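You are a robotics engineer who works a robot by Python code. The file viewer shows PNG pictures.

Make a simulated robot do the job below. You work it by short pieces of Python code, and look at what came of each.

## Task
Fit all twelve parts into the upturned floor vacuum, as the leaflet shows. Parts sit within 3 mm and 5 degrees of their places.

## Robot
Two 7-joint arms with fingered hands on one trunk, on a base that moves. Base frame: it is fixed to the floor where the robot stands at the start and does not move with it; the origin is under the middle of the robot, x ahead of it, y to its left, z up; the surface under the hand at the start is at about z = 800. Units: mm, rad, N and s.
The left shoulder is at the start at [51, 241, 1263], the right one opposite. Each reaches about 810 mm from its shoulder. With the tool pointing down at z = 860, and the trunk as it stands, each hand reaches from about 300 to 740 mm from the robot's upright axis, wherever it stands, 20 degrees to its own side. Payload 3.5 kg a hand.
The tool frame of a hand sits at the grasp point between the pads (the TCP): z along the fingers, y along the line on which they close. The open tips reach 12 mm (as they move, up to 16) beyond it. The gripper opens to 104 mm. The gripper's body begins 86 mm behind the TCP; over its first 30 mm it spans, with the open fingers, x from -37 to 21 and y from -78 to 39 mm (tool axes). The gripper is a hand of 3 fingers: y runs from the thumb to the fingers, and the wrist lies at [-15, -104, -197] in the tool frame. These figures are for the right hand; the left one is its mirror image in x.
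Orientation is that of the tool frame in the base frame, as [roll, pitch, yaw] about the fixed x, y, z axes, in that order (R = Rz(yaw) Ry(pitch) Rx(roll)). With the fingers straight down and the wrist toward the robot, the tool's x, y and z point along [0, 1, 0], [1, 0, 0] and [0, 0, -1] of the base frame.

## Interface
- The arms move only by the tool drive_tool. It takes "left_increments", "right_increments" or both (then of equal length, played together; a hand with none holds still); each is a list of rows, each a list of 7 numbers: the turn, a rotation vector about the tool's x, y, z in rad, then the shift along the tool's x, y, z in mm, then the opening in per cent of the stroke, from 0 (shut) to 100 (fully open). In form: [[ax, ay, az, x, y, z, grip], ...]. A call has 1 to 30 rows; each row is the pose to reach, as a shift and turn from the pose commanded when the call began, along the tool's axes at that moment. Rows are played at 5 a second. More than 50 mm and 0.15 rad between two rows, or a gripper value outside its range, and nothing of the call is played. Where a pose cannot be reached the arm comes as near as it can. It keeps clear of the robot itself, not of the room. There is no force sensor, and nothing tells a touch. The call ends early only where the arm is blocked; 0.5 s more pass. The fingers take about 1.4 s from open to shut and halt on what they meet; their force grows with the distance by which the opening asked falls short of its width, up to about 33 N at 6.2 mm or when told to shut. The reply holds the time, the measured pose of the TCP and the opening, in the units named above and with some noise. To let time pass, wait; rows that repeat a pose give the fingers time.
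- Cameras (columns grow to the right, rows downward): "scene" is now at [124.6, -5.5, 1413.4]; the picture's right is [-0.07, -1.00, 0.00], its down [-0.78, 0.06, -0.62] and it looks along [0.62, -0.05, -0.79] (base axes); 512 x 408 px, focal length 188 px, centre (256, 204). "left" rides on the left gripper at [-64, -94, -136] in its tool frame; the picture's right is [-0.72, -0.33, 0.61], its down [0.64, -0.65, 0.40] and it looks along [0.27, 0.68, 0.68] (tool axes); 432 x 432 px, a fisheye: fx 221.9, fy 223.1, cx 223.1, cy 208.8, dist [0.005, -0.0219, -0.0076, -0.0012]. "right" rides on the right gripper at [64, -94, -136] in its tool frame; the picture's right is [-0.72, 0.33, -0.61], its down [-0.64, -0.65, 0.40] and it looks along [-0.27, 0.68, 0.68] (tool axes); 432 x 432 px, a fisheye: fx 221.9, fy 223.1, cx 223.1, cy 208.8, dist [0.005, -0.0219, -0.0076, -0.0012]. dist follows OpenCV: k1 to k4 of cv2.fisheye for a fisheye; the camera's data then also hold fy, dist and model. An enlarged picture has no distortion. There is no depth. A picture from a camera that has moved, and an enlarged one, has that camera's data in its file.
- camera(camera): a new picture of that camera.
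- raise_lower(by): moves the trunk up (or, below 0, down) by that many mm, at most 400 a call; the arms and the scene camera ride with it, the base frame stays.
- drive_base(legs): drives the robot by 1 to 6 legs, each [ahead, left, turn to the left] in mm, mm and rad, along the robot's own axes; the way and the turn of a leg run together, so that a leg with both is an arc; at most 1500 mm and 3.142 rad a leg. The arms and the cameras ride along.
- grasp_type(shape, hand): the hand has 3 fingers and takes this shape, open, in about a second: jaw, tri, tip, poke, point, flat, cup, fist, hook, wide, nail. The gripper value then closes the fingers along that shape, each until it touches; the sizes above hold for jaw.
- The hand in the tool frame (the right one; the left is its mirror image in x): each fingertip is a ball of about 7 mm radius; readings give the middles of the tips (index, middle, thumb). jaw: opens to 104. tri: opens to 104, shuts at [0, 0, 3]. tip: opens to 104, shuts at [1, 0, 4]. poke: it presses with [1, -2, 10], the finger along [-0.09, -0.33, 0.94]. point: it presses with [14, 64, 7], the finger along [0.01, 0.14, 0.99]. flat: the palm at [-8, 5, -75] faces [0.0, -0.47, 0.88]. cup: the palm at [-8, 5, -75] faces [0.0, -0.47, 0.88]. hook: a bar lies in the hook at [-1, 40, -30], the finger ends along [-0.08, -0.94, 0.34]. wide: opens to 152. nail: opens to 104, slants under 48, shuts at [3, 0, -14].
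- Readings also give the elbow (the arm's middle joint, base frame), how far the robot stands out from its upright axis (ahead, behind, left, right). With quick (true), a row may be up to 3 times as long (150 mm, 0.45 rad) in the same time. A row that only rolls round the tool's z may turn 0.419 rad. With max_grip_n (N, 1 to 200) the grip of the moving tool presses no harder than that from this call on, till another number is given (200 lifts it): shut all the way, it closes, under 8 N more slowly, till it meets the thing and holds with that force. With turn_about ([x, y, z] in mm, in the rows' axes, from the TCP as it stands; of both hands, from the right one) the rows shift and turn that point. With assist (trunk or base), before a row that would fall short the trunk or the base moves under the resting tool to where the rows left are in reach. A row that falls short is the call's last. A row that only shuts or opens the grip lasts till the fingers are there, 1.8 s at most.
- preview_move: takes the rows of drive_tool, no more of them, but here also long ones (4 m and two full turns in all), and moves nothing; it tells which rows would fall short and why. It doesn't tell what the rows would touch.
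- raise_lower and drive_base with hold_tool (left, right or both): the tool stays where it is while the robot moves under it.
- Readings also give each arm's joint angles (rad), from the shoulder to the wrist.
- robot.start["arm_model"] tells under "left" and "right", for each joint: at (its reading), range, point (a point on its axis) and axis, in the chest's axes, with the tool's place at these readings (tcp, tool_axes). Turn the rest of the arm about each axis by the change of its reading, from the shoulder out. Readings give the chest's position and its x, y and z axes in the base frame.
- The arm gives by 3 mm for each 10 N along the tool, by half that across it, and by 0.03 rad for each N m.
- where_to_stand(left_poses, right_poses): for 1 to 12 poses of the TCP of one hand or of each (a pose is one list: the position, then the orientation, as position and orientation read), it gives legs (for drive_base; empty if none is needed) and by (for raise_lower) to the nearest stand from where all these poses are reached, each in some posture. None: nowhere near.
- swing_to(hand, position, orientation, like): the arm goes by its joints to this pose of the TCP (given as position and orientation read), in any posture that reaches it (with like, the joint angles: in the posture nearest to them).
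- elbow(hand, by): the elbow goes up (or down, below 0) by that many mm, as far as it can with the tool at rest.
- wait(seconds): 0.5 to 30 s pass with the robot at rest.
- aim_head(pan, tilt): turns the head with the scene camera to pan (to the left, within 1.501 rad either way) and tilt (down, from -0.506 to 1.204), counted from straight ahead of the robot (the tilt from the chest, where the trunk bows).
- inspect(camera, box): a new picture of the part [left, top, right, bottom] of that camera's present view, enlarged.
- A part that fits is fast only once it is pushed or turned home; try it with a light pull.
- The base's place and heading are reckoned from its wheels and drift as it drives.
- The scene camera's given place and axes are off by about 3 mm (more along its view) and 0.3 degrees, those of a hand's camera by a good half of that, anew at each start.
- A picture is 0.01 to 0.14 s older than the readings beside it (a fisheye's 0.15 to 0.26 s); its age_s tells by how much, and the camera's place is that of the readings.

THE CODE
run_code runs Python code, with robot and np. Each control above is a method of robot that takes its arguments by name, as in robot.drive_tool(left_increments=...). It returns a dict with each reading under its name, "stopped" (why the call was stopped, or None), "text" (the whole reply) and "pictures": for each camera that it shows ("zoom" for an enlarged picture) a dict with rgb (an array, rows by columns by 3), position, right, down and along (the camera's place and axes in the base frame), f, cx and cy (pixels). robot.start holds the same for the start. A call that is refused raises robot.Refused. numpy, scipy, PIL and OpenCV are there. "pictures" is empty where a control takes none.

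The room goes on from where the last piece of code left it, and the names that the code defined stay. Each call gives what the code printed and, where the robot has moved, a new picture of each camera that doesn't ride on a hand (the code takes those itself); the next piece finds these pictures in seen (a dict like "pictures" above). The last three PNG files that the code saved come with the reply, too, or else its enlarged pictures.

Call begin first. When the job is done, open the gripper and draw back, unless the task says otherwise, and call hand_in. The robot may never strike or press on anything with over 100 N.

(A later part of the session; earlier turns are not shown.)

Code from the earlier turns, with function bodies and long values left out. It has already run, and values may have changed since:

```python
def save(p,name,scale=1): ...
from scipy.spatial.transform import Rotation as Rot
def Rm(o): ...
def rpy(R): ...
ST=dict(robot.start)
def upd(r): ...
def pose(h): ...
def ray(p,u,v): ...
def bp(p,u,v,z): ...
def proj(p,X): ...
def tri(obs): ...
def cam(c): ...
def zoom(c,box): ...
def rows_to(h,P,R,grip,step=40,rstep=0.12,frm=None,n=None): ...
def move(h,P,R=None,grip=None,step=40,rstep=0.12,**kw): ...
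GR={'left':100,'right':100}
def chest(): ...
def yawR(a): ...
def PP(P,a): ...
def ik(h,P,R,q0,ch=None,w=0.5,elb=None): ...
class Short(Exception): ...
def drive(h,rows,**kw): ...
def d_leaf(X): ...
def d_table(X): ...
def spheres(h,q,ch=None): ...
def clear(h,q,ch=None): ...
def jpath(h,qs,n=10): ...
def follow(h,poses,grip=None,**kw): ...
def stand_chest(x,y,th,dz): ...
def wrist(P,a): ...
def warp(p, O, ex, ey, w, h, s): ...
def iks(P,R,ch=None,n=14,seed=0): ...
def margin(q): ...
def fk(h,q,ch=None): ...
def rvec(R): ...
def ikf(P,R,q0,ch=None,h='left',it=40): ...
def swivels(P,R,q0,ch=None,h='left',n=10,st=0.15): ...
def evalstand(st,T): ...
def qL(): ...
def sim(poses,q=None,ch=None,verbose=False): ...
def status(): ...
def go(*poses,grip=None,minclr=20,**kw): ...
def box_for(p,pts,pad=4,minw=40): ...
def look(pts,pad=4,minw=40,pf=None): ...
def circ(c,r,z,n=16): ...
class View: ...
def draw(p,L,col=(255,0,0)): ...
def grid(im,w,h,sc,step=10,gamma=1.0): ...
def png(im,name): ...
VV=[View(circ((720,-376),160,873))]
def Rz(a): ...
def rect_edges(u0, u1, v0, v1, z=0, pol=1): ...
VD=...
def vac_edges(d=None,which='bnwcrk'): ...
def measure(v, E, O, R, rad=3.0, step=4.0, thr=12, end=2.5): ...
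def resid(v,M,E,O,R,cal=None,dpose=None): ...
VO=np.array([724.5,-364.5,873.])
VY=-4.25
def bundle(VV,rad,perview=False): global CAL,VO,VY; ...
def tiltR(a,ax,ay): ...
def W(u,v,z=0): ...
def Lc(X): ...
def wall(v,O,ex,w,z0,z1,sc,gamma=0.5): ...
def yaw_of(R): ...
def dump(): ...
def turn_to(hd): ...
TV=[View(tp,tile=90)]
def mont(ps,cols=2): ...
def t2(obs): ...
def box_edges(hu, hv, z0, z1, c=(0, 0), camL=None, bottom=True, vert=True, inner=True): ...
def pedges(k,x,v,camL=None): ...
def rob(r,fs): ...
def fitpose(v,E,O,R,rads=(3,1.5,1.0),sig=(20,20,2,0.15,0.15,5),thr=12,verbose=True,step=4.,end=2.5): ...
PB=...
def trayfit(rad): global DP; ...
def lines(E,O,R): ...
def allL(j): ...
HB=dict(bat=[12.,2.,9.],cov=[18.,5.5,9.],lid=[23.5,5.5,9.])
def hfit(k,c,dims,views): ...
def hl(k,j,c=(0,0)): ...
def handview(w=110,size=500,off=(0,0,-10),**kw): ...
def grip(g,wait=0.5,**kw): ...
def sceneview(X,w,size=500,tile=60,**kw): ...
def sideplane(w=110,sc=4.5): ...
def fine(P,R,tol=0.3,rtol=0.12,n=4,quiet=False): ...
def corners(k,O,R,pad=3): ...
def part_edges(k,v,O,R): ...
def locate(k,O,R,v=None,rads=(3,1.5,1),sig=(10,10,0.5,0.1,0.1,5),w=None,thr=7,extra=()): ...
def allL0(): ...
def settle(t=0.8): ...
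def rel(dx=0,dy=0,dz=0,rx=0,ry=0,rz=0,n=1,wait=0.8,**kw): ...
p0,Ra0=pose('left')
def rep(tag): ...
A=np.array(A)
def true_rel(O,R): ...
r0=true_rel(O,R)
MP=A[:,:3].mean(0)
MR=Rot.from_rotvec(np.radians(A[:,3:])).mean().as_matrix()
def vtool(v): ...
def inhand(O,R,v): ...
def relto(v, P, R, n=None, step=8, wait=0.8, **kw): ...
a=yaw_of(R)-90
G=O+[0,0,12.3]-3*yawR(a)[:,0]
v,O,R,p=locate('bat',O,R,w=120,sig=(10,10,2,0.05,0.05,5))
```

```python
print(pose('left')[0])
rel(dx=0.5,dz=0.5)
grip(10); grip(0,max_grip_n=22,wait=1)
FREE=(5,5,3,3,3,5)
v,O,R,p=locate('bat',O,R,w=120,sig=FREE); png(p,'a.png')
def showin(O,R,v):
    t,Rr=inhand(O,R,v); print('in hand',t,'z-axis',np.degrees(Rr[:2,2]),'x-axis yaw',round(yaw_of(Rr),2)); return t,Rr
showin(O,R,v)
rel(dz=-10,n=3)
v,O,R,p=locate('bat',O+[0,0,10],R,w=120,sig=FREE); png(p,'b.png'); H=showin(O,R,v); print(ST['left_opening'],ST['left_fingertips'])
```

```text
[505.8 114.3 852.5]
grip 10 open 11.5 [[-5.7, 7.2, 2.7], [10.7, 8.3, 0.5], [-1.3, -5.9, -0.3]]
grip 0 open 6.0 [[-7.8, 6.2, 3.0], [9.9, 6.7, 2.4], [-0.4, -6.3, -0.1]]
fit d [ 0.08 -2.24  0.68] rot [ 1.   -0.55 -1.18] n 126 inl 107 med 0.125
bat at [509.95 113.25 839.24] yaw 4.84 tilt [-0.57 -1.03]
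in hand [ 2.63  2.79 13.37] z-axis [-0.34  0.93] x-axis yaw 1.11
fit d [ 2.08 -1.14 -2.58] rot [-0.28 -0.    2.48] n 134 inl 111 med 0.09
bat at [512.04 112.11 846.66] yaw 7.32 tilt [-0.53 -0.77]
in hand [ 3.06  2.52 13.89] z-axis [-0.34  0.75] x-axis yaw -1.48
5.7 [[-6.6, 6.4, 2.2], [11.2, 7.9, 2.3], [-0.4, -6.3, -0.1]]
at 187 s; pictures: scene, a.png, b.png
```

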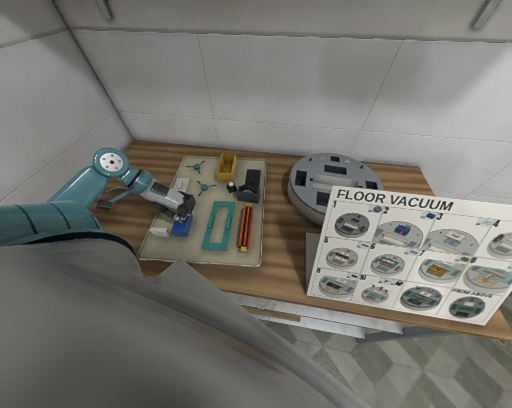

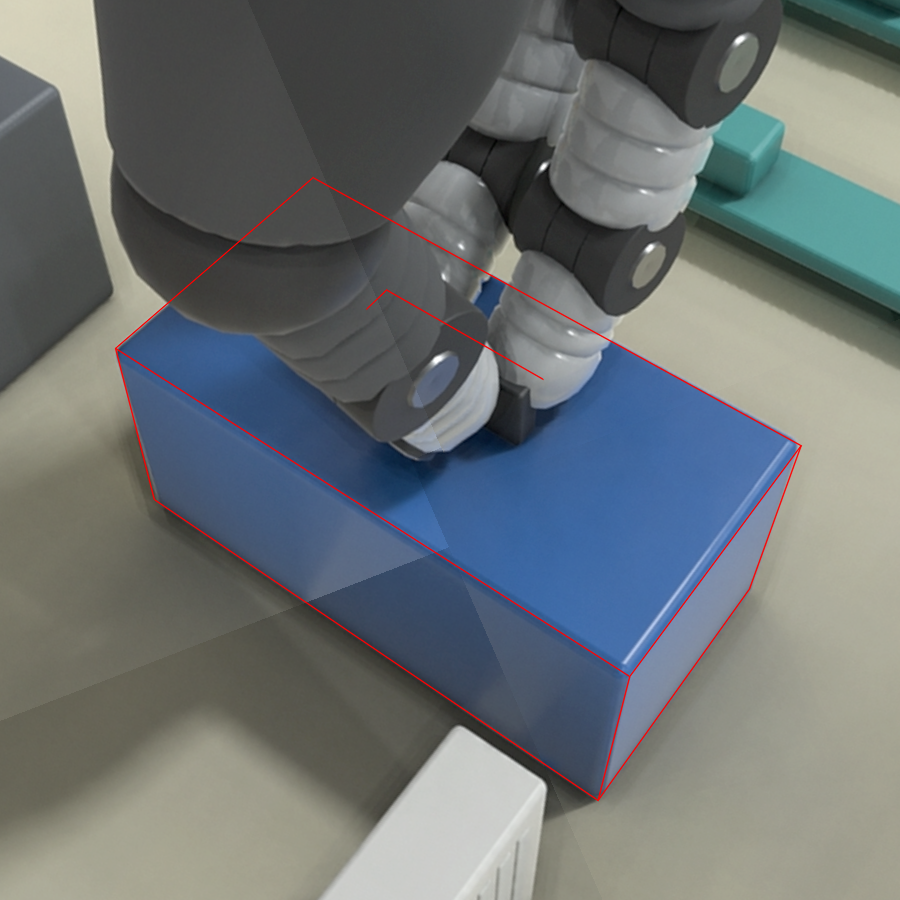

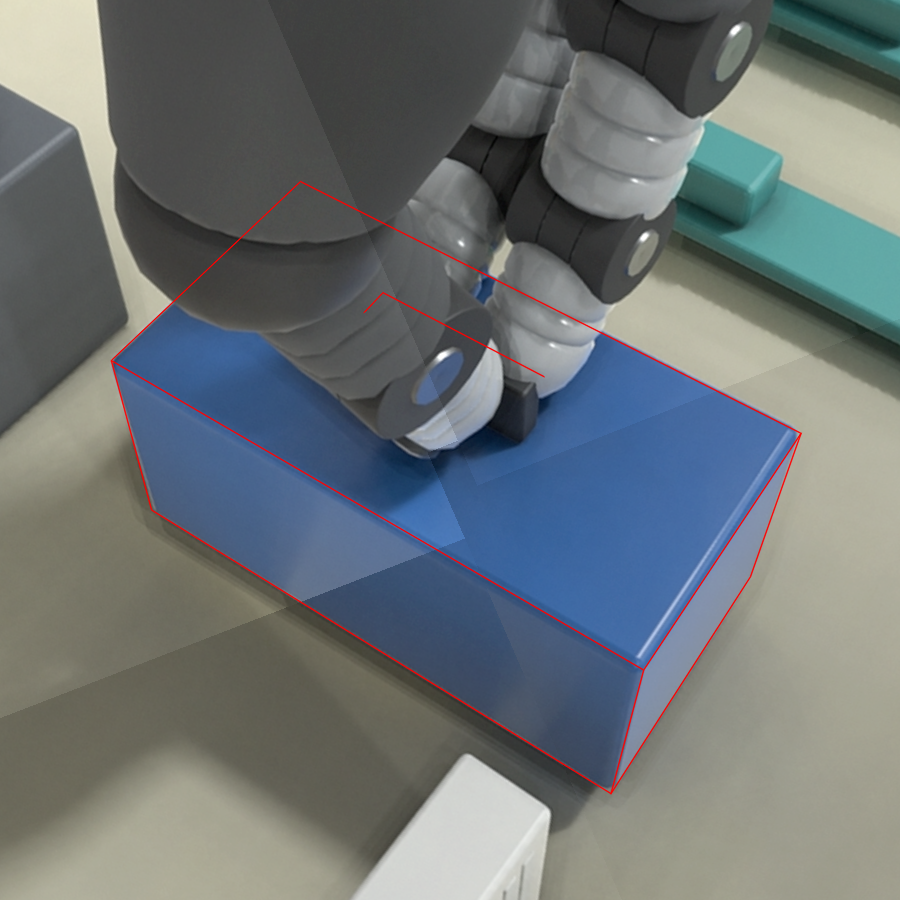

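```python
def held(k,H,v=None,w=None,sig=FREE,rads=(3,1.5,1),extra=(),thr=7):
    if v is None:
        v=View(); p,Rt=vtool(v); v.add(corners(k,p+Rt@H[0],Rt@H[1]),90)
    p,Rt=vtool(v)
    v,O,R,pic=locate(k,p+Rt@H[0],Rt@H[1],v=v,sig=sig,w=w,rads=rads,extra=extra,thr=thr); H=showin(O,R,v); print(ST['left_opening'],ST['left_fingertips'])
    return v,O,R,pic,H
drive('left',[[0,0,0,0,y,z,0] for y,z in((15,0),(0,0),(15,0),(0,0),(0,-20),(0,0),(0,-20),(0,0))]); settle(3)
v,O,R,p,H=held('bat',H,w=120); png(p,'a.png')
```

```text
fit d [-3.54  1.35  5.37] rot [-2.4  -5.48 -1.71] n 56 inl 27 med 0.363
bat at [507.14 113.8  852.53] yaw 5.69 tilt [-5.9   2.05]
in hand [-0.32  0.85  8.5 ] z-axis [-5.52 -2.27] x-axis yaw 0.1
0.6 [[-9.2, 3.2, 3.6], [11.5, 4.2, 2.3], [0.1, -3.1, 0.2]]
at 192 s; pictures: scene, a.png
```

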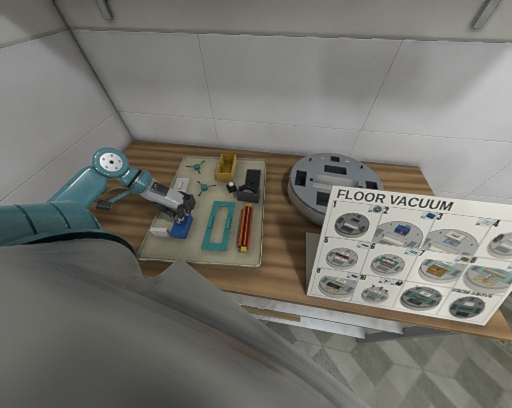

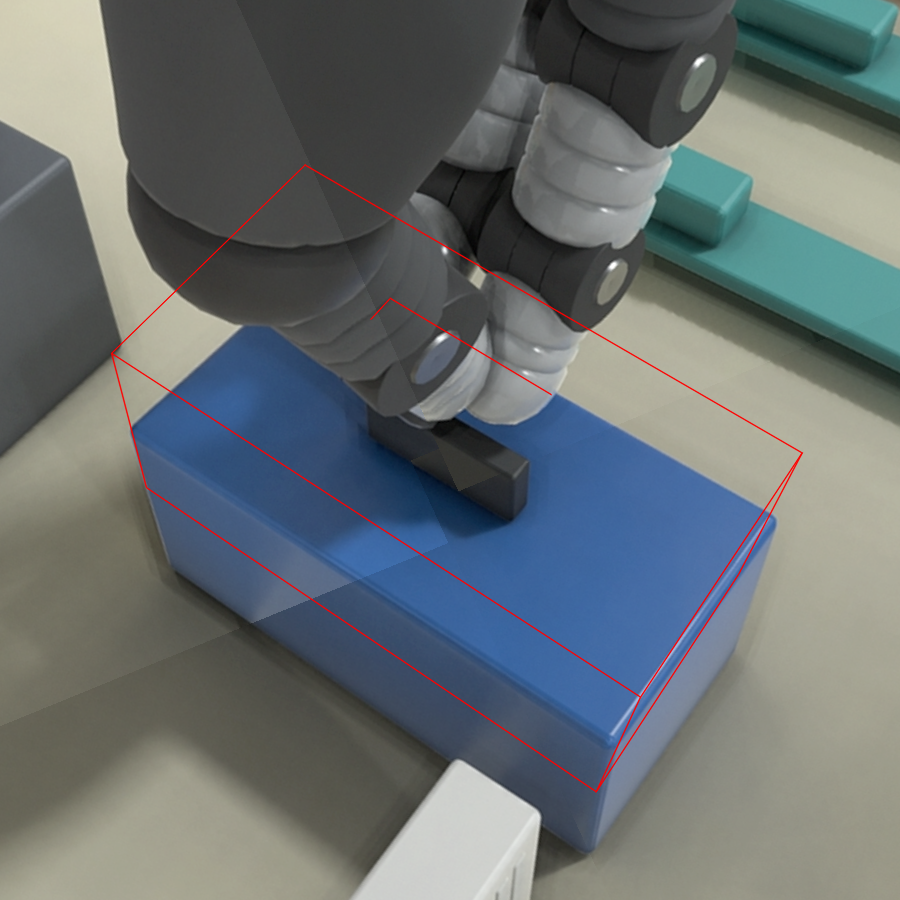

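```python
grip(14)
v,O,R,p=locate('bat',np.array([511,112.5,839.]),Rz(7),w=120,sig=(10,10,0.5,0.05,0.05,5),rads=(4,2,1)); png(p,'a.png'); showin(O,R,v); print(vtool(v)[0],pose('left')[0])
```

```text
grip 14 open 14.5 [[-5.9, 13.4, 4.0], [11.0, 14.0, 4.4], [-0.1, -15.6, 3.0]]
fit d [-3.83  2.89  0.03] rot [ 0.01 -0.01 -3.06] n 144 inl 102 med 0.129
bat at [507.17 115.39 839.03] yaw 3.94 tilt [-0.01 -0.01]
in hand [-0.11 -0.8  21.87] z-axis [0.12 0.36] x-axis yaw 1.81
[507.3  114.73 860.9 ] [508.1 114.1 860.1]
at 193 s; pictures: scene, a.png
```

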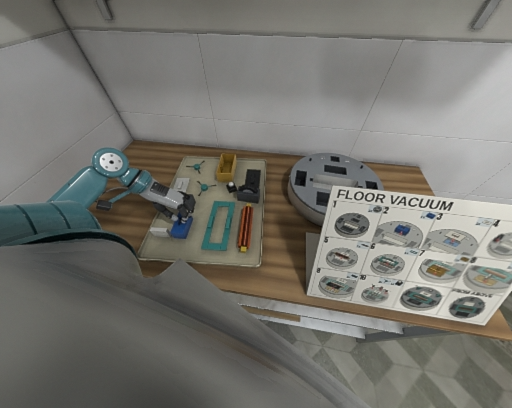

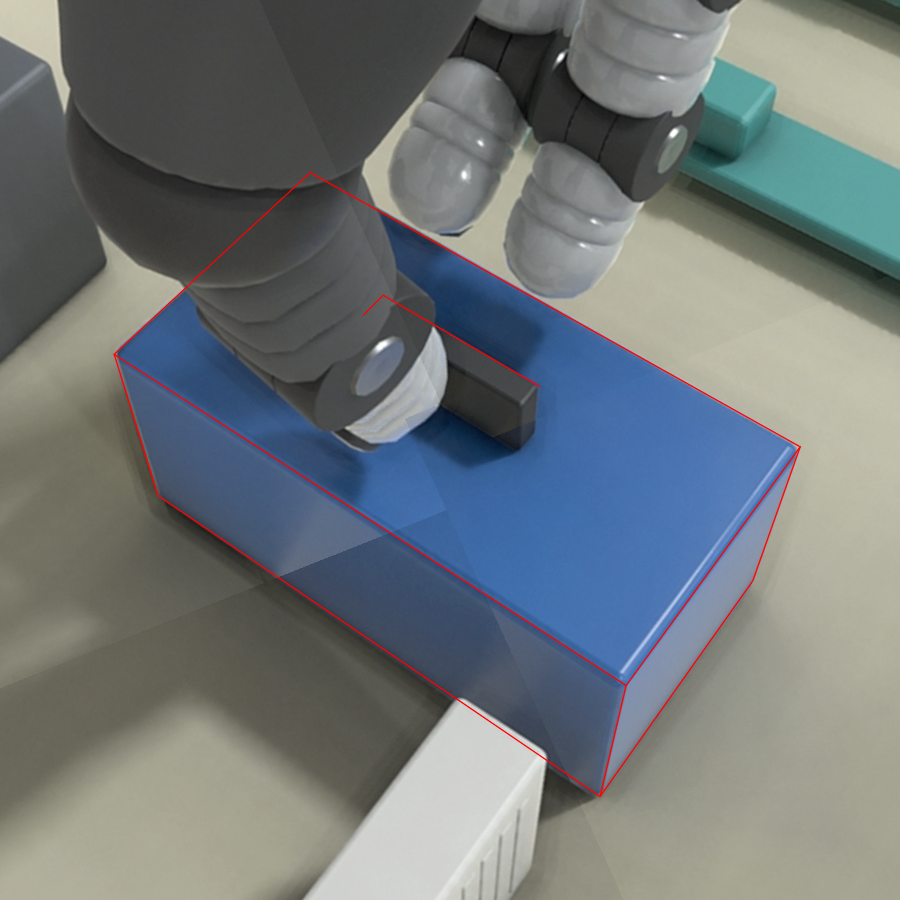

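```python
a=yaw_of(R)-90; G=O+[0,0,16]-2.5*yawR(a)[:,0]-0.7*yawR(a)[:,1]
relto(v,G,yawR(a))
for i in range(7):
    w=View(corners('bat',O,R),tile=150); O2,R2=fitpose(w,part_edges('bat',w,O,R),O,R,rads=(2.5,1.2),sig=(10,10,3,0.05,0.05,5),thr=7,step=3,verbose=False)
    print(16-i,inhand(O2,R2,w)[0],'tcpz',ST['left_position'][2],round(vtool(w)[0][2],1),ST['left_opening'],ST['left_fingertips'])
    if i<6: rel(dz=1)
v,O,R,p=locate('bat',O,R,w=80,sig=(10,10,2,0.05,0.05,5)); png(p,'a.png')
```

```text
rel [-2.55 -1.48  5.86] [ 0.35 -0.14  1.81]
16 [ 2.59  1.45 16.33] tcpz 854.7 855.5 14.5 [[-5.9, 13.4, 4.0], [11.0, 14.0, 4.4], [-0.1, -15.6, 3.0]]
15 [ 2.66  1.56 15.54] tcpz 853.4 853.6 14.5 [[-5.9, 13.4, 4.0], [11.0, 14.0, 4.4], [-0.1, -15.6, 3.0]]
14 [ 2.67  1.47 14.33] tcpz 851.9 852.6 14.5 [[-5.9, 13.4, 4.0], [11.0, 14.0, 4.4], [-0.1, -15.6, 3.0]]
13 [ 2.76  1.33 13.73] tcpz 851.4 852.1 15.4 [[-4.9, 14.1, 4.1], [11.0, 14.0, 4.4], [-0.1, -15.6, 3.0]]
12 [ 3.06  0.76 14.03] tcpz 850.8 851.8 15.3 [[-6.1, 13.3, 4.2], [11.0, 14.0, 4.4], [-0.1, -15.6, 3.0]]
11 [ 2.53  0.78 13.73] tcpz 851.9 852.6 14.1 [[-6.1, 13.3, 4.2], [11.0, 14.0, 4.4], [-0.2, -14.9, 3.0]]
10 [ 2.83  0.13 13.7 ] tcpz 851.1 852.0 17.4 [[-6.1, 13.3, 4.2], [11.0, 14.0, 4.4], [0.9, -15.6, 2.1]]
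fit d [-0.8   0.9  -0.61] rot [ 0.01 -0.01 -0.  ] n 128 inl 95 med 0.13
bat at [506.37 116.28 838.42] yaw 3.94 tilt [-0.02 -0.02]
at 203 s; pictures: scene, a.png
```

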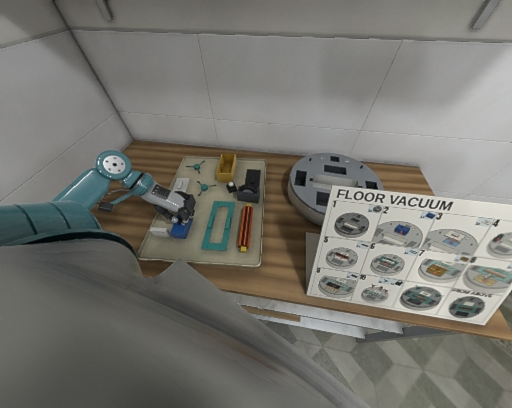

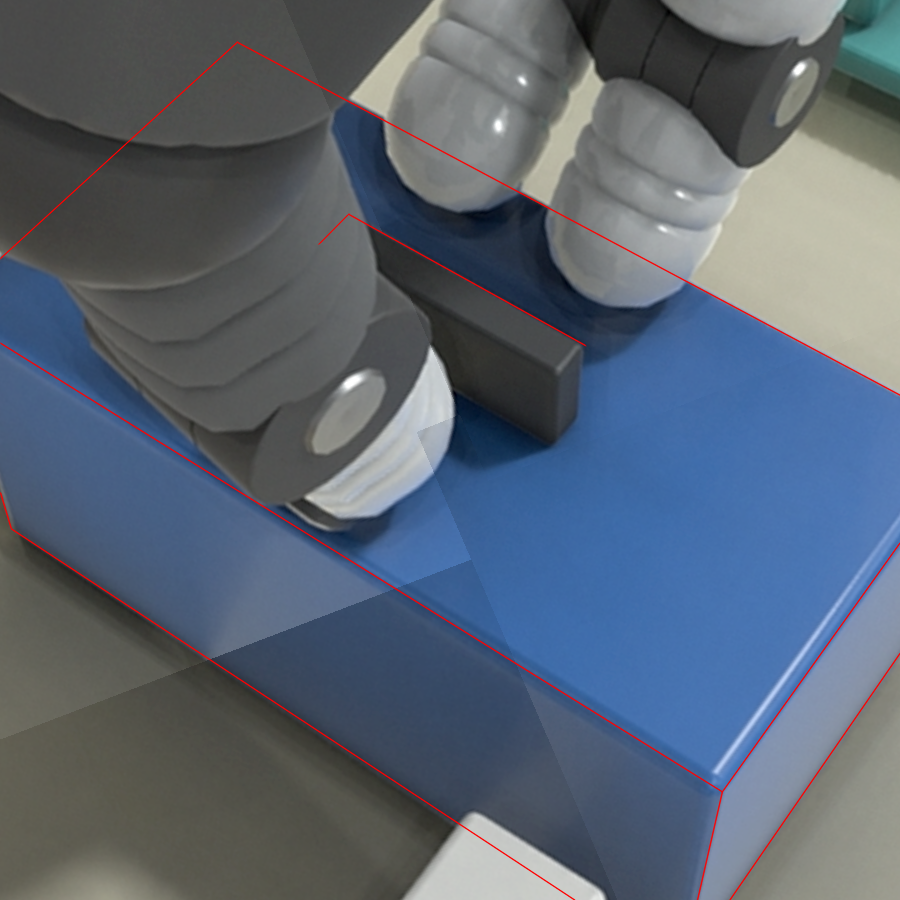

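```python
PB['bat'][4:7]=[38.8,19.75,34.5]; HB['bat']=np.array([11.7,2,10.3])
v,O,R,p=locate('bat',O,R,v=v,w=80,sig=(10,10,3,0.05,0.05,5)); H=showin(O,R,v)
rel(dz=-0.7)
grip(0,max_grip_n=15,wait=1)
v,O,R,p,H=held('bat',H,w=80); png(p,'a.png'); print(ST['left_position'])
rel(dz=-8,n=4)
v,O,R,p,H=held('bat',H,w=80); png(p,'b.png'); print(ST['left_position'])
settle(10)
v,O,R,p,H=held('bat',H,w=80); png(p,'c.png')
```

```text
fit d [-0.87  1.03  1.76] rot [ 0.01 -0.01 -0.01] n 125 inl 97 med 0.152
bat at [505.5  117.31 840.18] yaw 3.93 tilt [-0.03 -0.02]
in hand [ 1.96 -1.06 11.77] z-axis [0.09 0.04] x-axis yaw -0.01
grip 0 open 6.3 [[-7.0, 7.2, 3.9], [9.8, 8.3, 2.6], [-0.8, -7.7, 1.8]]
fit d [ 0.77 -2.88  0.42] rot [ 0.38  1.87 -1.65] n 124 inl 79 med 0.152
bat at [508.27 114.29 840.07] yaw 2.4 tilt [ 1.75 -0.59]
in hand [ 2.53  1.87 11.35] z-axis [1.92 0.58] x-axis yaw 1.64
6.3 [[-7.0, 7.2, 3.9], [9.8, 8.3, 2.6], [-0.8, -7.7, 1.8]]
[505.1, 115.7, 850.7]
fit d [-1.62  0.48  0.18] rot [ 3.69 -1.45  2.01] n 130 inl 114 med 0.103
bat at [505.29 115.58 845.68] yaw 4.4 tilt [ 0.48 -4.21]
in hand [ 0.95  1.28 11.17] z-axis [0.31 4.13] x-axis yaw -0.44
5.8 [[-7.0, 7.2, 3.9], [9.8, 8.3, 2.6], [-1.3, -5.7, 1.4]]
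[504.9, 116.6, 856.2]
fit d [0.14 0.24 0.02] rot [-0.54 -0.62  0.54] n 129 inl 104 med 0.118
bat at [505.33 115.81 845.6 ] yaw 4.94 tilt [-0.1  -3.66]
in hand [ 1.1   1.05 11.15] z-axis [-0.23  3.55] x-axis yaw -0.99
5.4 [[-7.0, 7.2, 3.9], [11.6, 6.8, 2.4], [-1.4, -6.8, 0.5]]
at 218 s; pictures: scene, a.png, b.png, c.png
```

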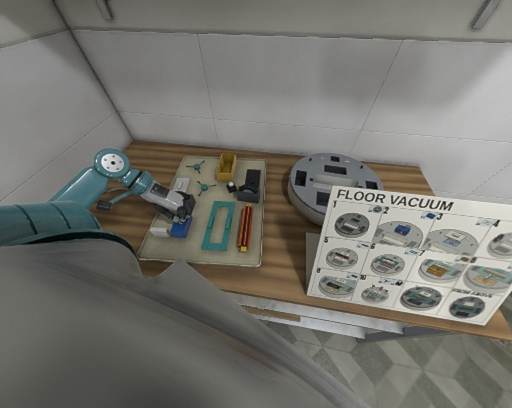

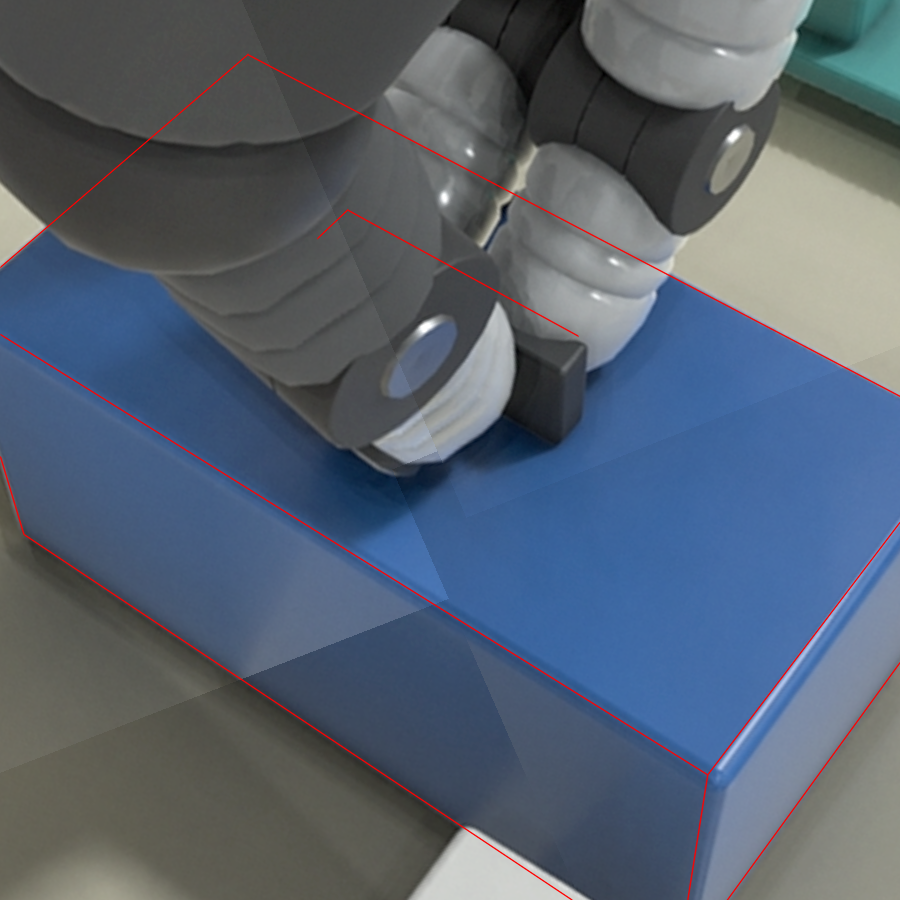

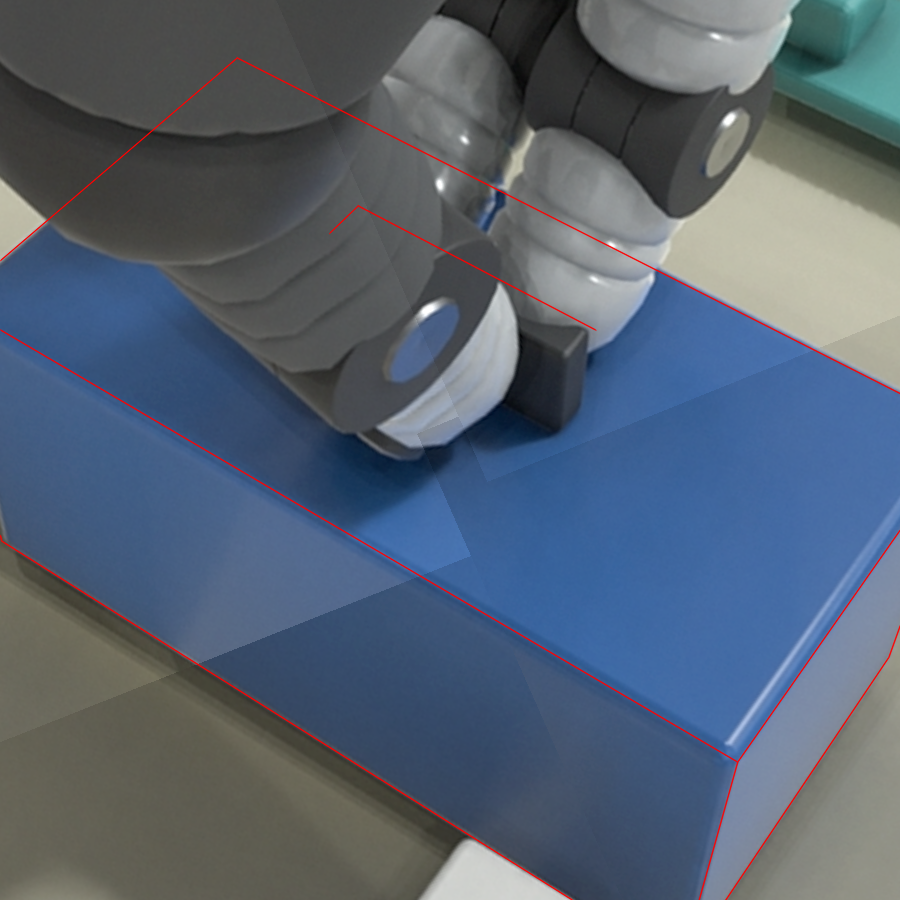

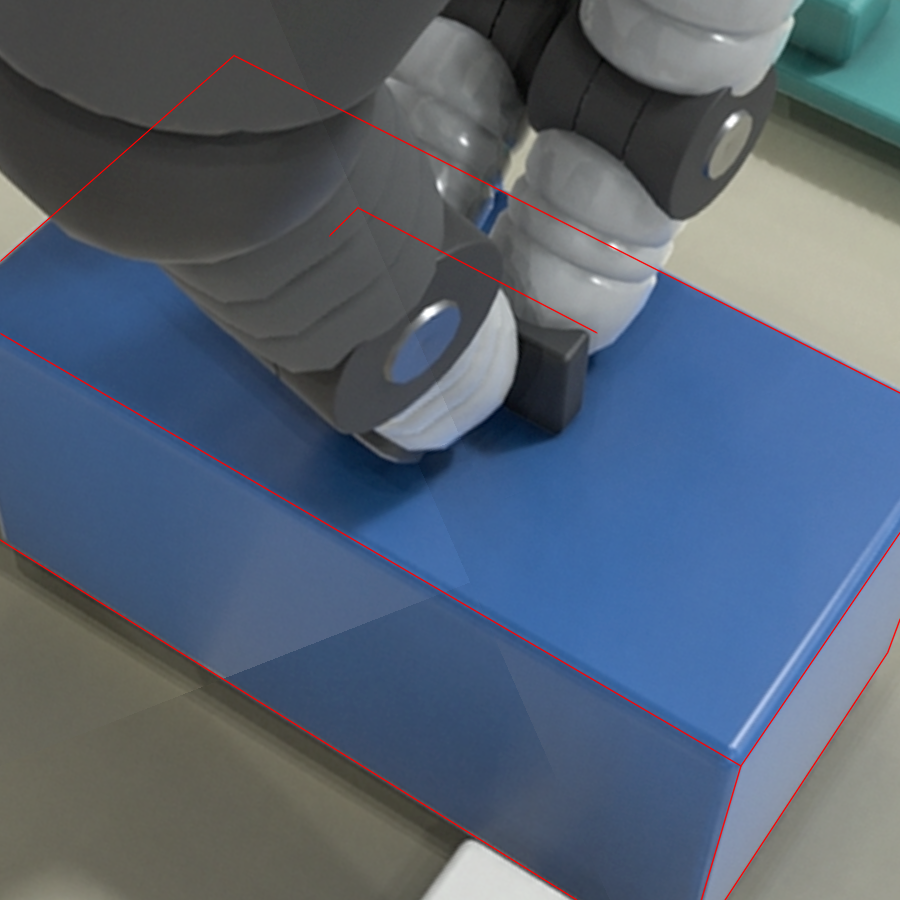

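```python
drive('left',[[0,0,0,0,y,z,0] for y,z in((8,0),(0,0),(8,0),(0,0),(0,-10),(0,0),(0,-10),(0,0))]); settle(2)
v,O,R,p,H=held('bat',H,w=110); png(p,'a.png')
```

```text
fit d [ 0.04  0.04 -0.05] rot [-0.12 -0.02  0.19] n 132 inl 107 med 0.096
bat at [505.06 116.35 846.04] yaw 5.13 tilt [-0.11 -3.54]
in hand [ 1.14  1.02 11.21] z-axis [-0.24  3.43] x-axis yaw -1.17
5.4 [[-7.0, 7.2, 3.9], [11.6, 6.8, 2.4], [-1.2, -7.1, 2.1]]
at 222 s; pictures: scene, a.png
```

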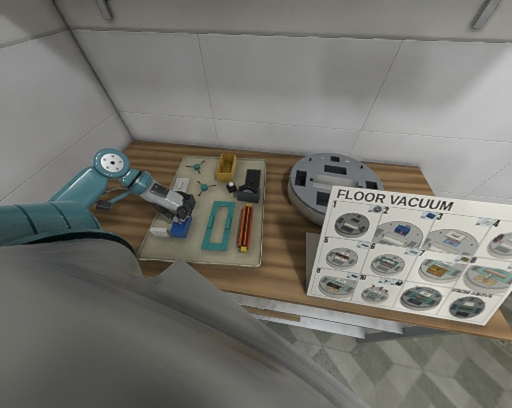

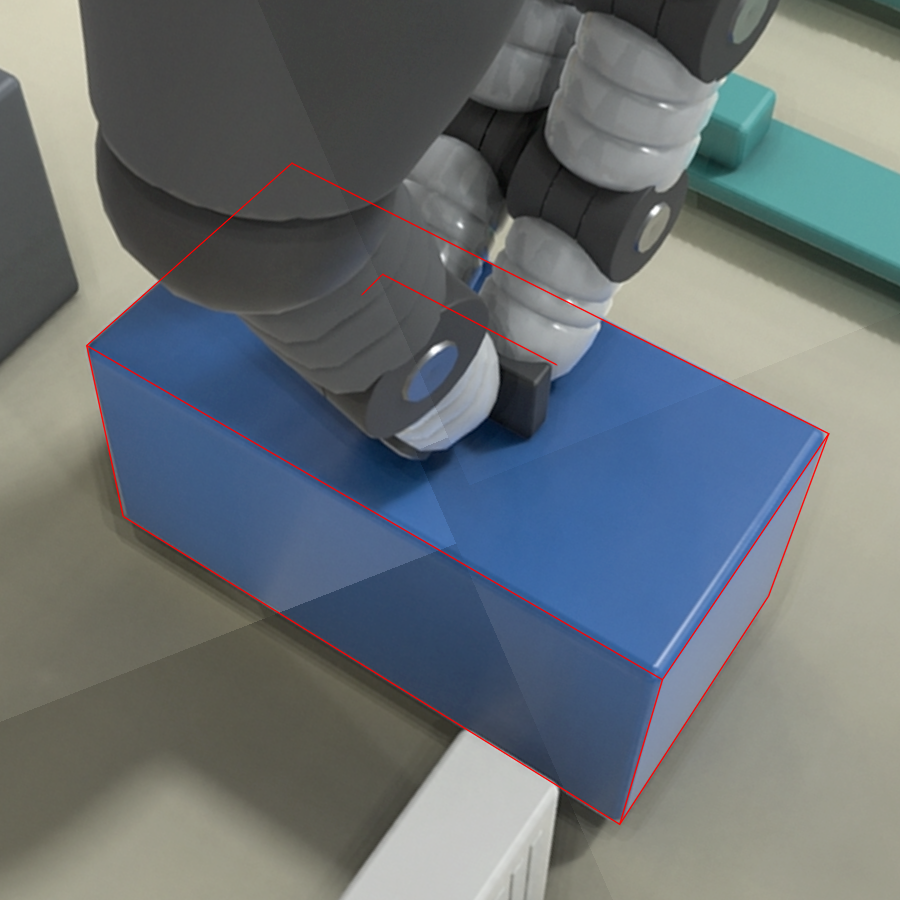

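```python
def box_edges(hu,hv,z0,z1,c=(0,0),camL=None,bottom=True,vert=True,inner=True,bev=0.0):
    lo=np.array([c[0]-hu,c[1]-hv,z0]); hi=np.array([c[0]+hu,c[1]+hv,z1]); E=[]
    def vis(ax,s): return (camL[ax]>hi[ax]) if s>0 else (camL[ax]<lo[ax])
    for ax in range(3):
        a1,a2=[k for k in range(3) if k!=ax]
        for s1 in(-1,1):
            for s2 in(-1,1):
                v1,v2=vis(a1,s1),vis(a2,s2)
                if not(v1 or v2): continue
                if v1 and v2 and not inner: continue
                if ax==2 and not vert: continue
                if a2==2 and s2<0 and not bottom: continue
                p=np.zeros(3); p[a1]=hi[a1] if s1>0 else lo[a1]; p[a2]=hi[a2] if s2>0 else lo[a2]
                a=p.copy();b=p.copy();a[ax]=lo[ax];b[ax]=hi[ax]
                n=np.cross(b-a,camL-(a+b)/2); n/=np.linalg.norm(n); out=np.zeros(3); out[a1]=s1; out[a2]=s2
                if n@out<0: n=-n
                if not(v1 and v2): sh=-n*bev*(np.abs(n).sum()-1); a=a+sh;b=b+sh
                E.append((a,b,n,0))
    return E
BEV=dict(bat=1.0,wh1=1.0,wh2=1.0,fil=0.8,bin=0.4,cas=1.0,cov=0.4,lid=0.4,frm=0.6)
def pedges(k,x,v,camL=None):
    O=np.array(x[:3]);R=Rz(x[3]); 
    if camL is None: camL=R.T@(v.frame()[0]-O)
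    return box_edges(x[4],x[5],-x[6],0,camL=camL,vert=x[6]>5,inner=False,bev=BEV[k]),O,R
PBold={k:list(v) for k,v in PB.items()}
PB['bat']=[453.35,101.66,840.3,5.09,38.8,19.75,35]; PB['bin']=[795.2,40.5,854.3,5.0,60.6,28.7,49]; PB['cas'][2]=822.6; PB['cas'][6]=17.3
for rad in(1.6,1.0): data,rr=trayfit(rad)
for k in PB: print(k,np.array(PB[k]),'bottom',round(PB[k][2]-PB[k][6],1),[ (j,len(r),round(float(np.median(abs(r))),2)) for (kk,j,*_),r in zip(data,rr) if kk==k])
```

```text
bat [453.35 101.64 840.38   5.07  39.31  20.2   35.31] bottom 805.1 [(0, 63, 0.15), (2, 43, 0.03), (3, 57, 0.07), (4, 74, 0.09)]
fil [472.19 173.35 842.15   4.87   5.95  25.7   36.97] bottom 805.2 [(0, 45, 0.04), (2, 33, 0.08), (3, 45, 0.04), (4, 46, 0.04)]
cov [681.35 199.97 813.79   9.21  45.62  25.86   2.45] bottom 811.3 [(0, 68, 0.05), (1, 68, 0.05), (2, 68, 0.05), (3, 55, 0.04), (4, 55, 0.06)]
wh1 [598.92 154.48 848.68   5.07  18.18  39.14  43.59] bottom 805.1 [(0, 71, 0.08), (1, 71, 0.05), (2, 76, 0.06), (3, 48, 0.06), (4, 42, 0.04)]
wh2 [665.84 -71.45 848.69  -2.26  18.23  39.14  43.49] bottom 805.2 [(0, 56, 0.1), (1, 72, 0.08), (2, 61, 0.06), (3, 61, 0.08)]
frm [539.1    3.7  814.89   4.59  93.55  38.67   4.16] bottom 810.7 [(0, 58, 0.06), (1, 73, 0.08), (2, 120, 0.1), (3, 98, 0.04), (4, 76, 0.07)]
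lid [758.57 -69.63 813.58   4.65  61.21  29.98   0.7 ] bottom 812.9 [(0, 71, 0.09), (1, 88, 0.08), (2, 70, 0.03), (3, 21, 0.12), (4, 16, 0.5)]
bin [795.46  40.85 854.52   5.05  59.49  28.06  51.59] bottom 802.9 [(0, 95, 0.17), (1, 84, 0.08), (2, 66, 0.06), (3, 23, 0.32), (4, 58, 0.16)]
cas [700.74   1.59 822.84  34.81  16.14  16.2   17.63] bottom 805.2 [(0, 33, 0.11), (1, 36, 0.15), (2, 35, 0.1), (3, 18, 0.02)]
at 222 s; pictures: none, as the robot has not moved
```

```python
PB['bin']=[795.2,40.5,854.3,5.0,60.8,28.9,49]; PB['lid'][6]=2.4
def part_edges(k,v,O,R):
    camL=R.T@(v.frame()[0]-O); E=pedges(k,PB[k],v,camL)[0]
    if k in HB:
        for c in([(0,29),(0,-29)] if k=='frm' else [(0,0)]): E=E+box_edges(HB[k][0],HB[k][1],0,HB[k][2],c=c,camL=camL,bottom=False,inner=False,vert=(k=='bat'),bev=0.8)
    return E
HB['bat']=np.array([11.9,2,10.])
v,O,R,p,H=held('bat',H,v=v,w=110); png(p,'a.png')
```

```text
fit d [ 0.93 -0.86 -1.05] rot [ 0.16  0.39 -0.09] n 87 inl 77 med 0.054
bat at [505.99 115.49 844.99] yaw 5.04 tilt [ 0.27 -3.7 ]
in hand [ 2.    1.94 12.26] z-axis [0.14 3.61] x-axis yaw -1.09
5.4 [[-7.0, 7.2, 3.9], [11.6, 6.8, 2.4], [-1.2, -7.1, 2.1]]
at 222 s; pictures: a.png
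```

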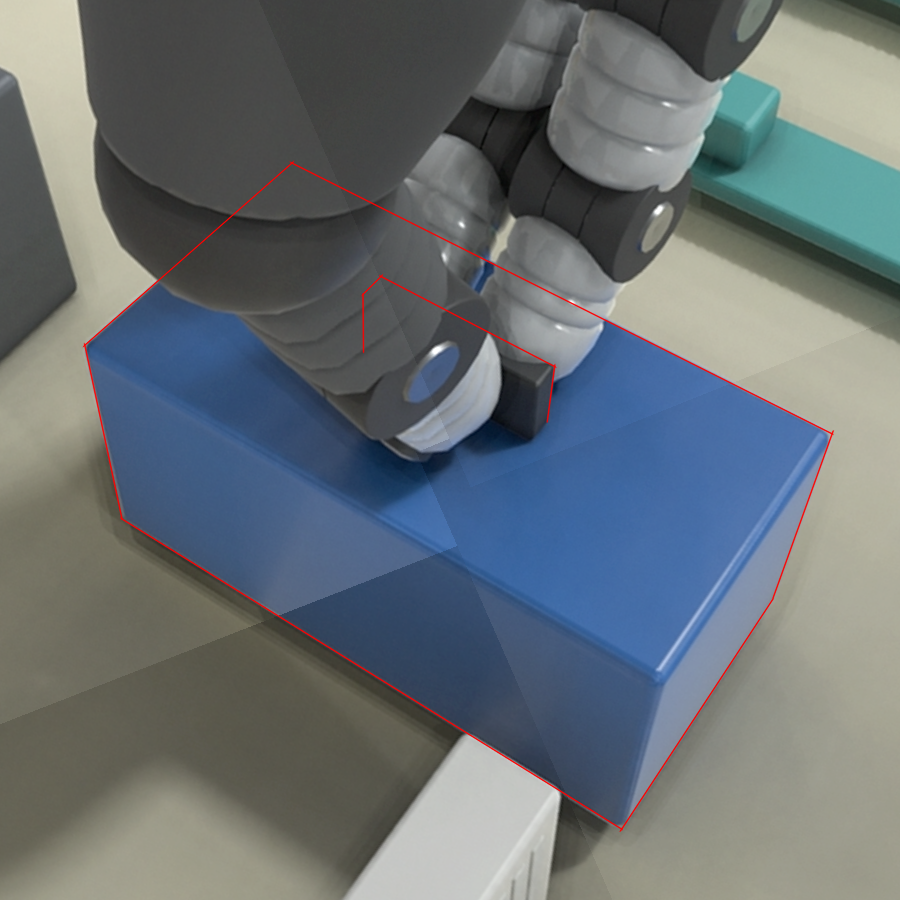

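```python
def smooth(P,R,v=22,w=0.09,minclr=20,check=True,**kw):
    P=np.array(P,float); R=yawR(R) if np.isscalar(R) else R
    if check:
        q,wst,e=sim([(P,R)])
        if wst[0]<minclr or wst[2]<10 or e>3: print('PLAN BAD',q,wst,e); raise Short()
    p0,Ra=pose('left'); dp=Ra.T@(P-p0); rv=rvec(Ra.T@R)
    n=int(np.clip(np.ceil(1.5*max(np.linalg.norm(dp)/v,np.linalg.norm(rv)/w)),3,30))
    s=np.arange(1,n+1)/n; s=3*s**2-2*s**3
    drive('left',[list(rv*t)+list(dp*t)+[GR['left']] for t in s],**kw); status()
def up(dz,v=14): 
    p,R=pose('left'); smooth(p+[0,0,dz],R,v=v)
up(100)
smooth((618,156,960),-15)
turn_to(-60); upd(robot.aim_head(pan=1.0,tilt=0.85)); settle()
v,O,R,p,H=held('bat',H,w=110); png(p,'a.png')
def regvac(v,which='bnwcrk',rads=(8,4,1.5,1),sig=(20,20,2,0.1,0.1,3),keep=True):
    global VO,VY
    Ov,Rv=fitpose(v,vac_edges(which=which),VO,Rz(VY),rads=rads,sig=sig)
    v.vac=(Ov,Rv)
    if keep: VO=np.array([Ov[0],Ov[1],VO[2]]); VY=yaw_of(Rv)
    print('vac',Ov,round(yaw_of(Rv),2)); return Ov,Rv
def vacpts(us=(-110,150),vs=(-140,140)): return np.array([W(u,t,0) for u in np.linspace(*us,5) for t in np.linspace(*vs,5)])
v=View(vacpts(),tile=130); Ov,Rv=regvac(v)
png(v.persp(VO,380,lines=[(lines(vac_edges(),Ov,Rv),(255,0,0))]),'b.png')
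```

```text
TCP [503.5 116.4 956.2] yaw -86.1 tilt [0.17 0.1 ] open 5.4 | q [-0.53  0.87  1.03  2.18  1.78 -1.67 -0.92] elb [270.1, 298.8, 1039.1] clr [332.57 142.44 379.16]
TCP [619.9 155.7 960. ] yaw -14.83 tilt [-0.42 -0.12] open 5.4 | q [-0.45  0.91  0.93  2.19  1.07 -1.42  0.23] elb [290.6, 298.0, 1042.9] clr [375.77 145.56 258.71]
base [88.9, -158.4, -1.045] None
TCP [ 700.5 -201.2  961. ] yaw -49.38 tilt [-0.35  0.05] open 5.4 | q [-0.45  0.91  0.93  2.19  1.07 -1.42  0.23] elb [509.2, 102.2, 1042.3] clr [117.48 147.63 197.5 ]
fit d [ 0.1   0.14 -0.15] rot [-0.1   0.01  0.13] n 89 inl 79 med 0.046
bat at [ 702.42 -201.72  947.56] yaw 41.82 tilt [ 2.78 -2.58]
in hand [ 2.17  1.9  12.41] z-axis [0.22 3.54] x-axis yaw -1.21
5.4 [[-7.0, 7.2, 3.9], [11.6, 6.8, 2.4], [-1.2, -7.1, 2.1]]
fit d [-1.59 -2.85 -0.82] rot [ 0.01 -0.01 -0.25] n 356 inl 353 med 0.037
vac [ 723.77 -367.44  873.16] -4.41
at 233 s; pictures: scene, a.png, b.png
```

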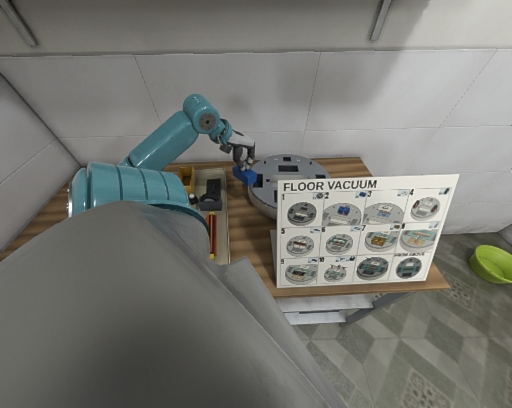

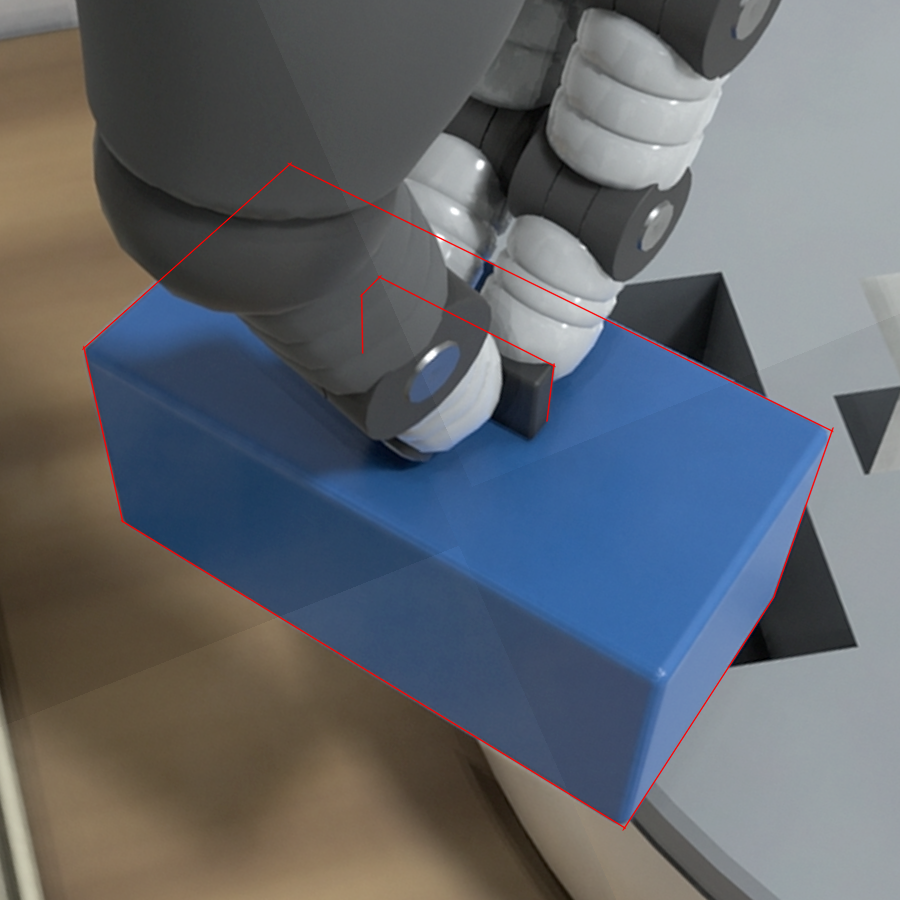

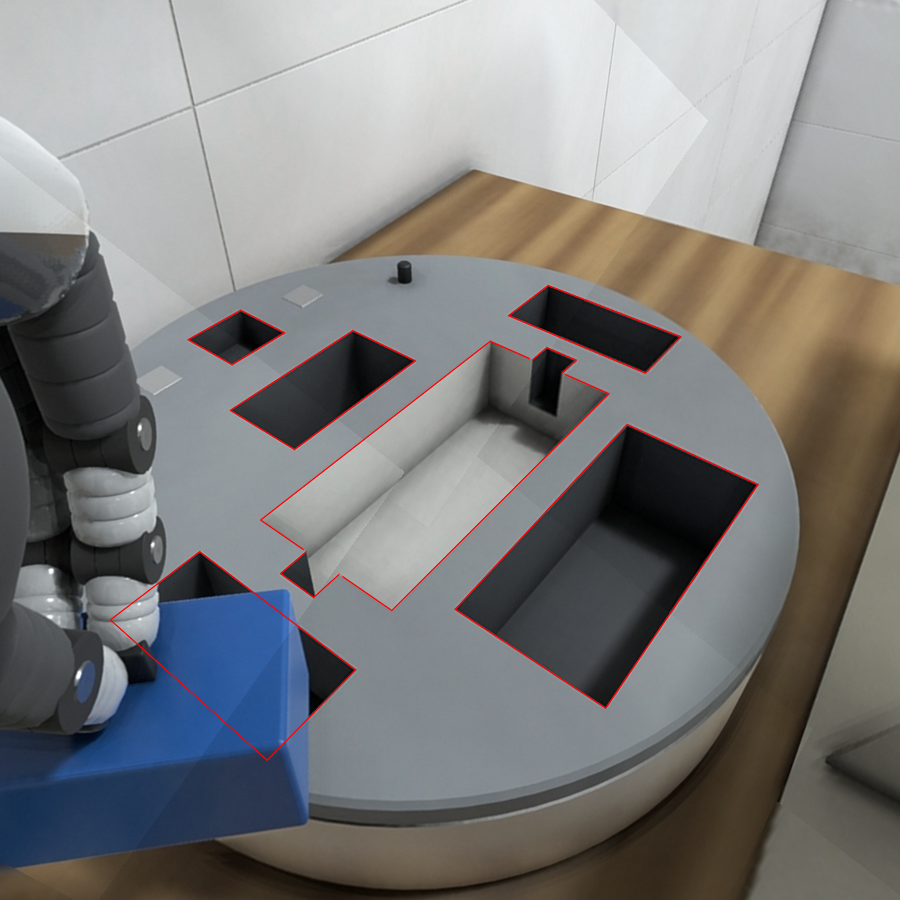

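```python
def tool_for(Op,Rp,H):
    Rt=Rp@H[1].T; return Op-Rt@H[0],Rt
def over(k,H,u,t,z,yw,**kw): smooth(*tool_for(W(u,t,z),Rz(VY+yw),H),**kw)
def both(k,H,u,t,yw,which='bnwcrk',w=None,sig=(3,3,1,2,2,3),thr=7,rads=(2.5,1.5,1),us=(-110,150),vs=(-140,140)):
    v=View(); p,Rt=vtool(v); v.add(corners(k,p+Rt@H[0],Rt@H[1]),90); v.add(vacpts(us,vs),125)
    Ov,Rv=regvac(v,which,rads=(4,1.5,1))
    v,O,R,pic,H=held(k,H,v=v,w=w,sig=sig,thr=thr,rads=rads,extra=[(lines(vac_edges(),Ov,Rv),(0,255,0))])
    return v,pic,H,report(v,O,R,u,t,yw)
def report(v,O,R,u,t,yw):
    Ov,Rv=v.vac; e=Rv.T@(O-Ov)-[u,t,0]; er=np.degrees(rvec(Rv.T@R@Rz(yw).T)); print('>>> part offset (u,v) and top height',e,'rot',er); return e,er
def correct(v,H,u,t,z,yw,**kw):
    Ov,Rv=v.vac; relto(v,*tool_for(Ov+Rv@[u,t,z],Rv@Rz(yw),H),**kw)
ub=(VD['bu0']+VD['bu1'])/2
over('bat',H,ub,0,70,90); over('bat',H,ub,0,42,90,v=10); settle()
v,p,H,e=both('bat',H,ub,0,90,w=130); png(p,'a.png')
```

```text
TCP [ 792.8 -375.6  956.6] yaw -5.62 tilt [ 3.77 -0.08] open 5.4 | q [ 0.83  0.94 -0.44  1.65  0.41 -1.67  1.13] elb [604.8, -93.9, 1060.0] clr [103.19 137.53  83.51]
TCP [ 792.7 -373.2  926.5] yaw -5.68 tilt [ 3.77 -0.09] open 5.4 | q [ 0.77  0.93 -0.44  1.63  0.39 -1.6   1.15] elb [599.1, -86.3, 1050.9] clr [ 96.82 107.96  83.02]
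fit d [ 0.54 -0.55 -0.56] rot [-0.01  0.06 -0.08] n 319 inl 284 med 0.046
vac [ 724.31 -367.99  873.42] -4.49
fit d [-0.27 -0.12  0.23] rot [0.05 1.15 0.17] n 90 inl 77 med 0.056
bat at [ 796.42 -373.01  914.95] yaw 85.77 tilt [ 1.18 -0.13]
in hand [ 2.03  1.66 12.16] z-axis [0.29 4.69] x-axis yaw -1.39
5.4 [[-7.0, 7.2, 3.9], [11.6, 6.8, 2.4], [-1.2, -7.1, 2.1]]
>>> part offset (u,v) and top height [-1.06  0.63 41.6 ] rot [0.06 1.13 0.27]
at 239 s; pictures: scene, a.png
```

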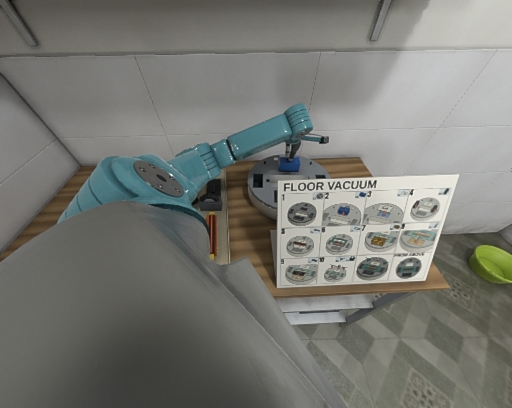

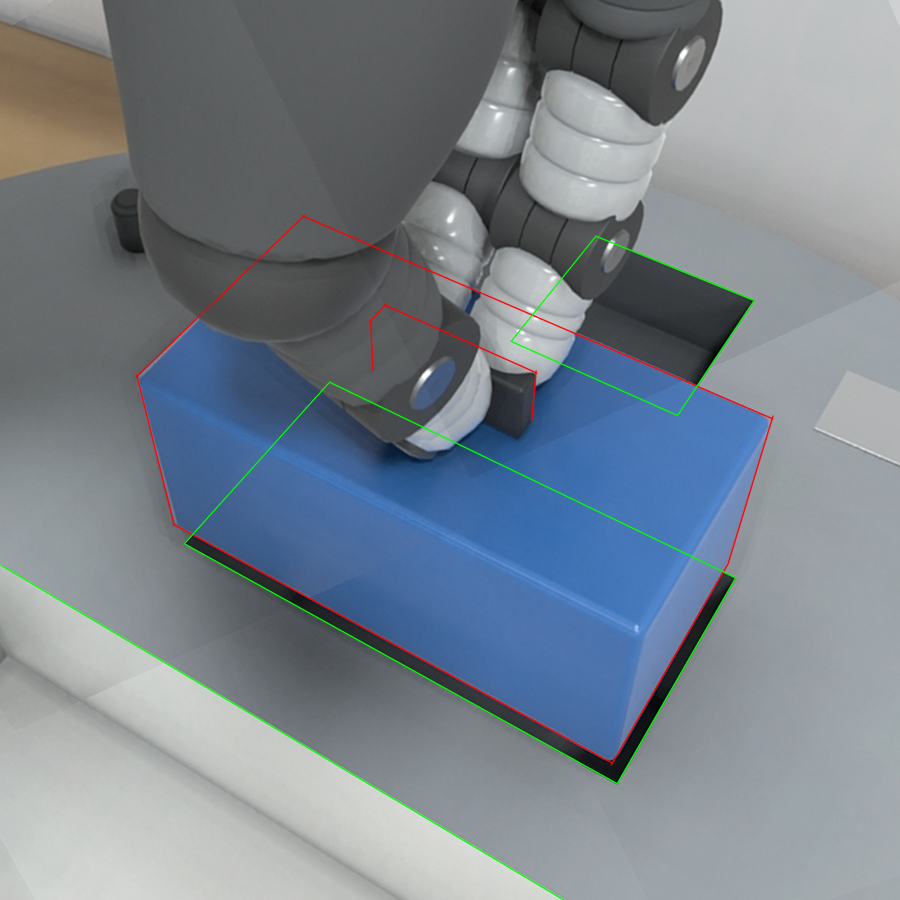

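```python
correct(v,H,ub,0,37.3,90)
v,p,H,e=both('bat',H,ub,0,90,w=120,us=(-40,150)); png(p,'a.png')
```

```text
rel [-0.61  0.56  4.39] [-1.13 -0.06  0.26]
fit d [-0.68 -0.74 -0.68] rot [-0.05 -0.03  0.04] n 314 inl 284 med 0.056
vac [ 723.63 -368.73  873.3 ] -4.45
fit d [-0.08  0.01  0.01] rot [0.04 0.04 0.03] n 86 inl 75 med 0.037
bat at [ 797.09 -374.73  910.71] yaw 85.34 tilt [ 0.12 -0.09]
in hand [ 2.02  1.59 12.14] z-axis [0.25 4.73] x-axis yaw -1.42
5.4 [[-7.0, 7.2, 3.9], [11.6, 6.8, 2.4], [-1.2, -7.1, 2.1]]
>>> part offset (u,v) and top height [ 0.41 -0.31 37.37] rot [ 0.13  0.16 -0.21]
at 240 s; pictures: scene, a.png
```

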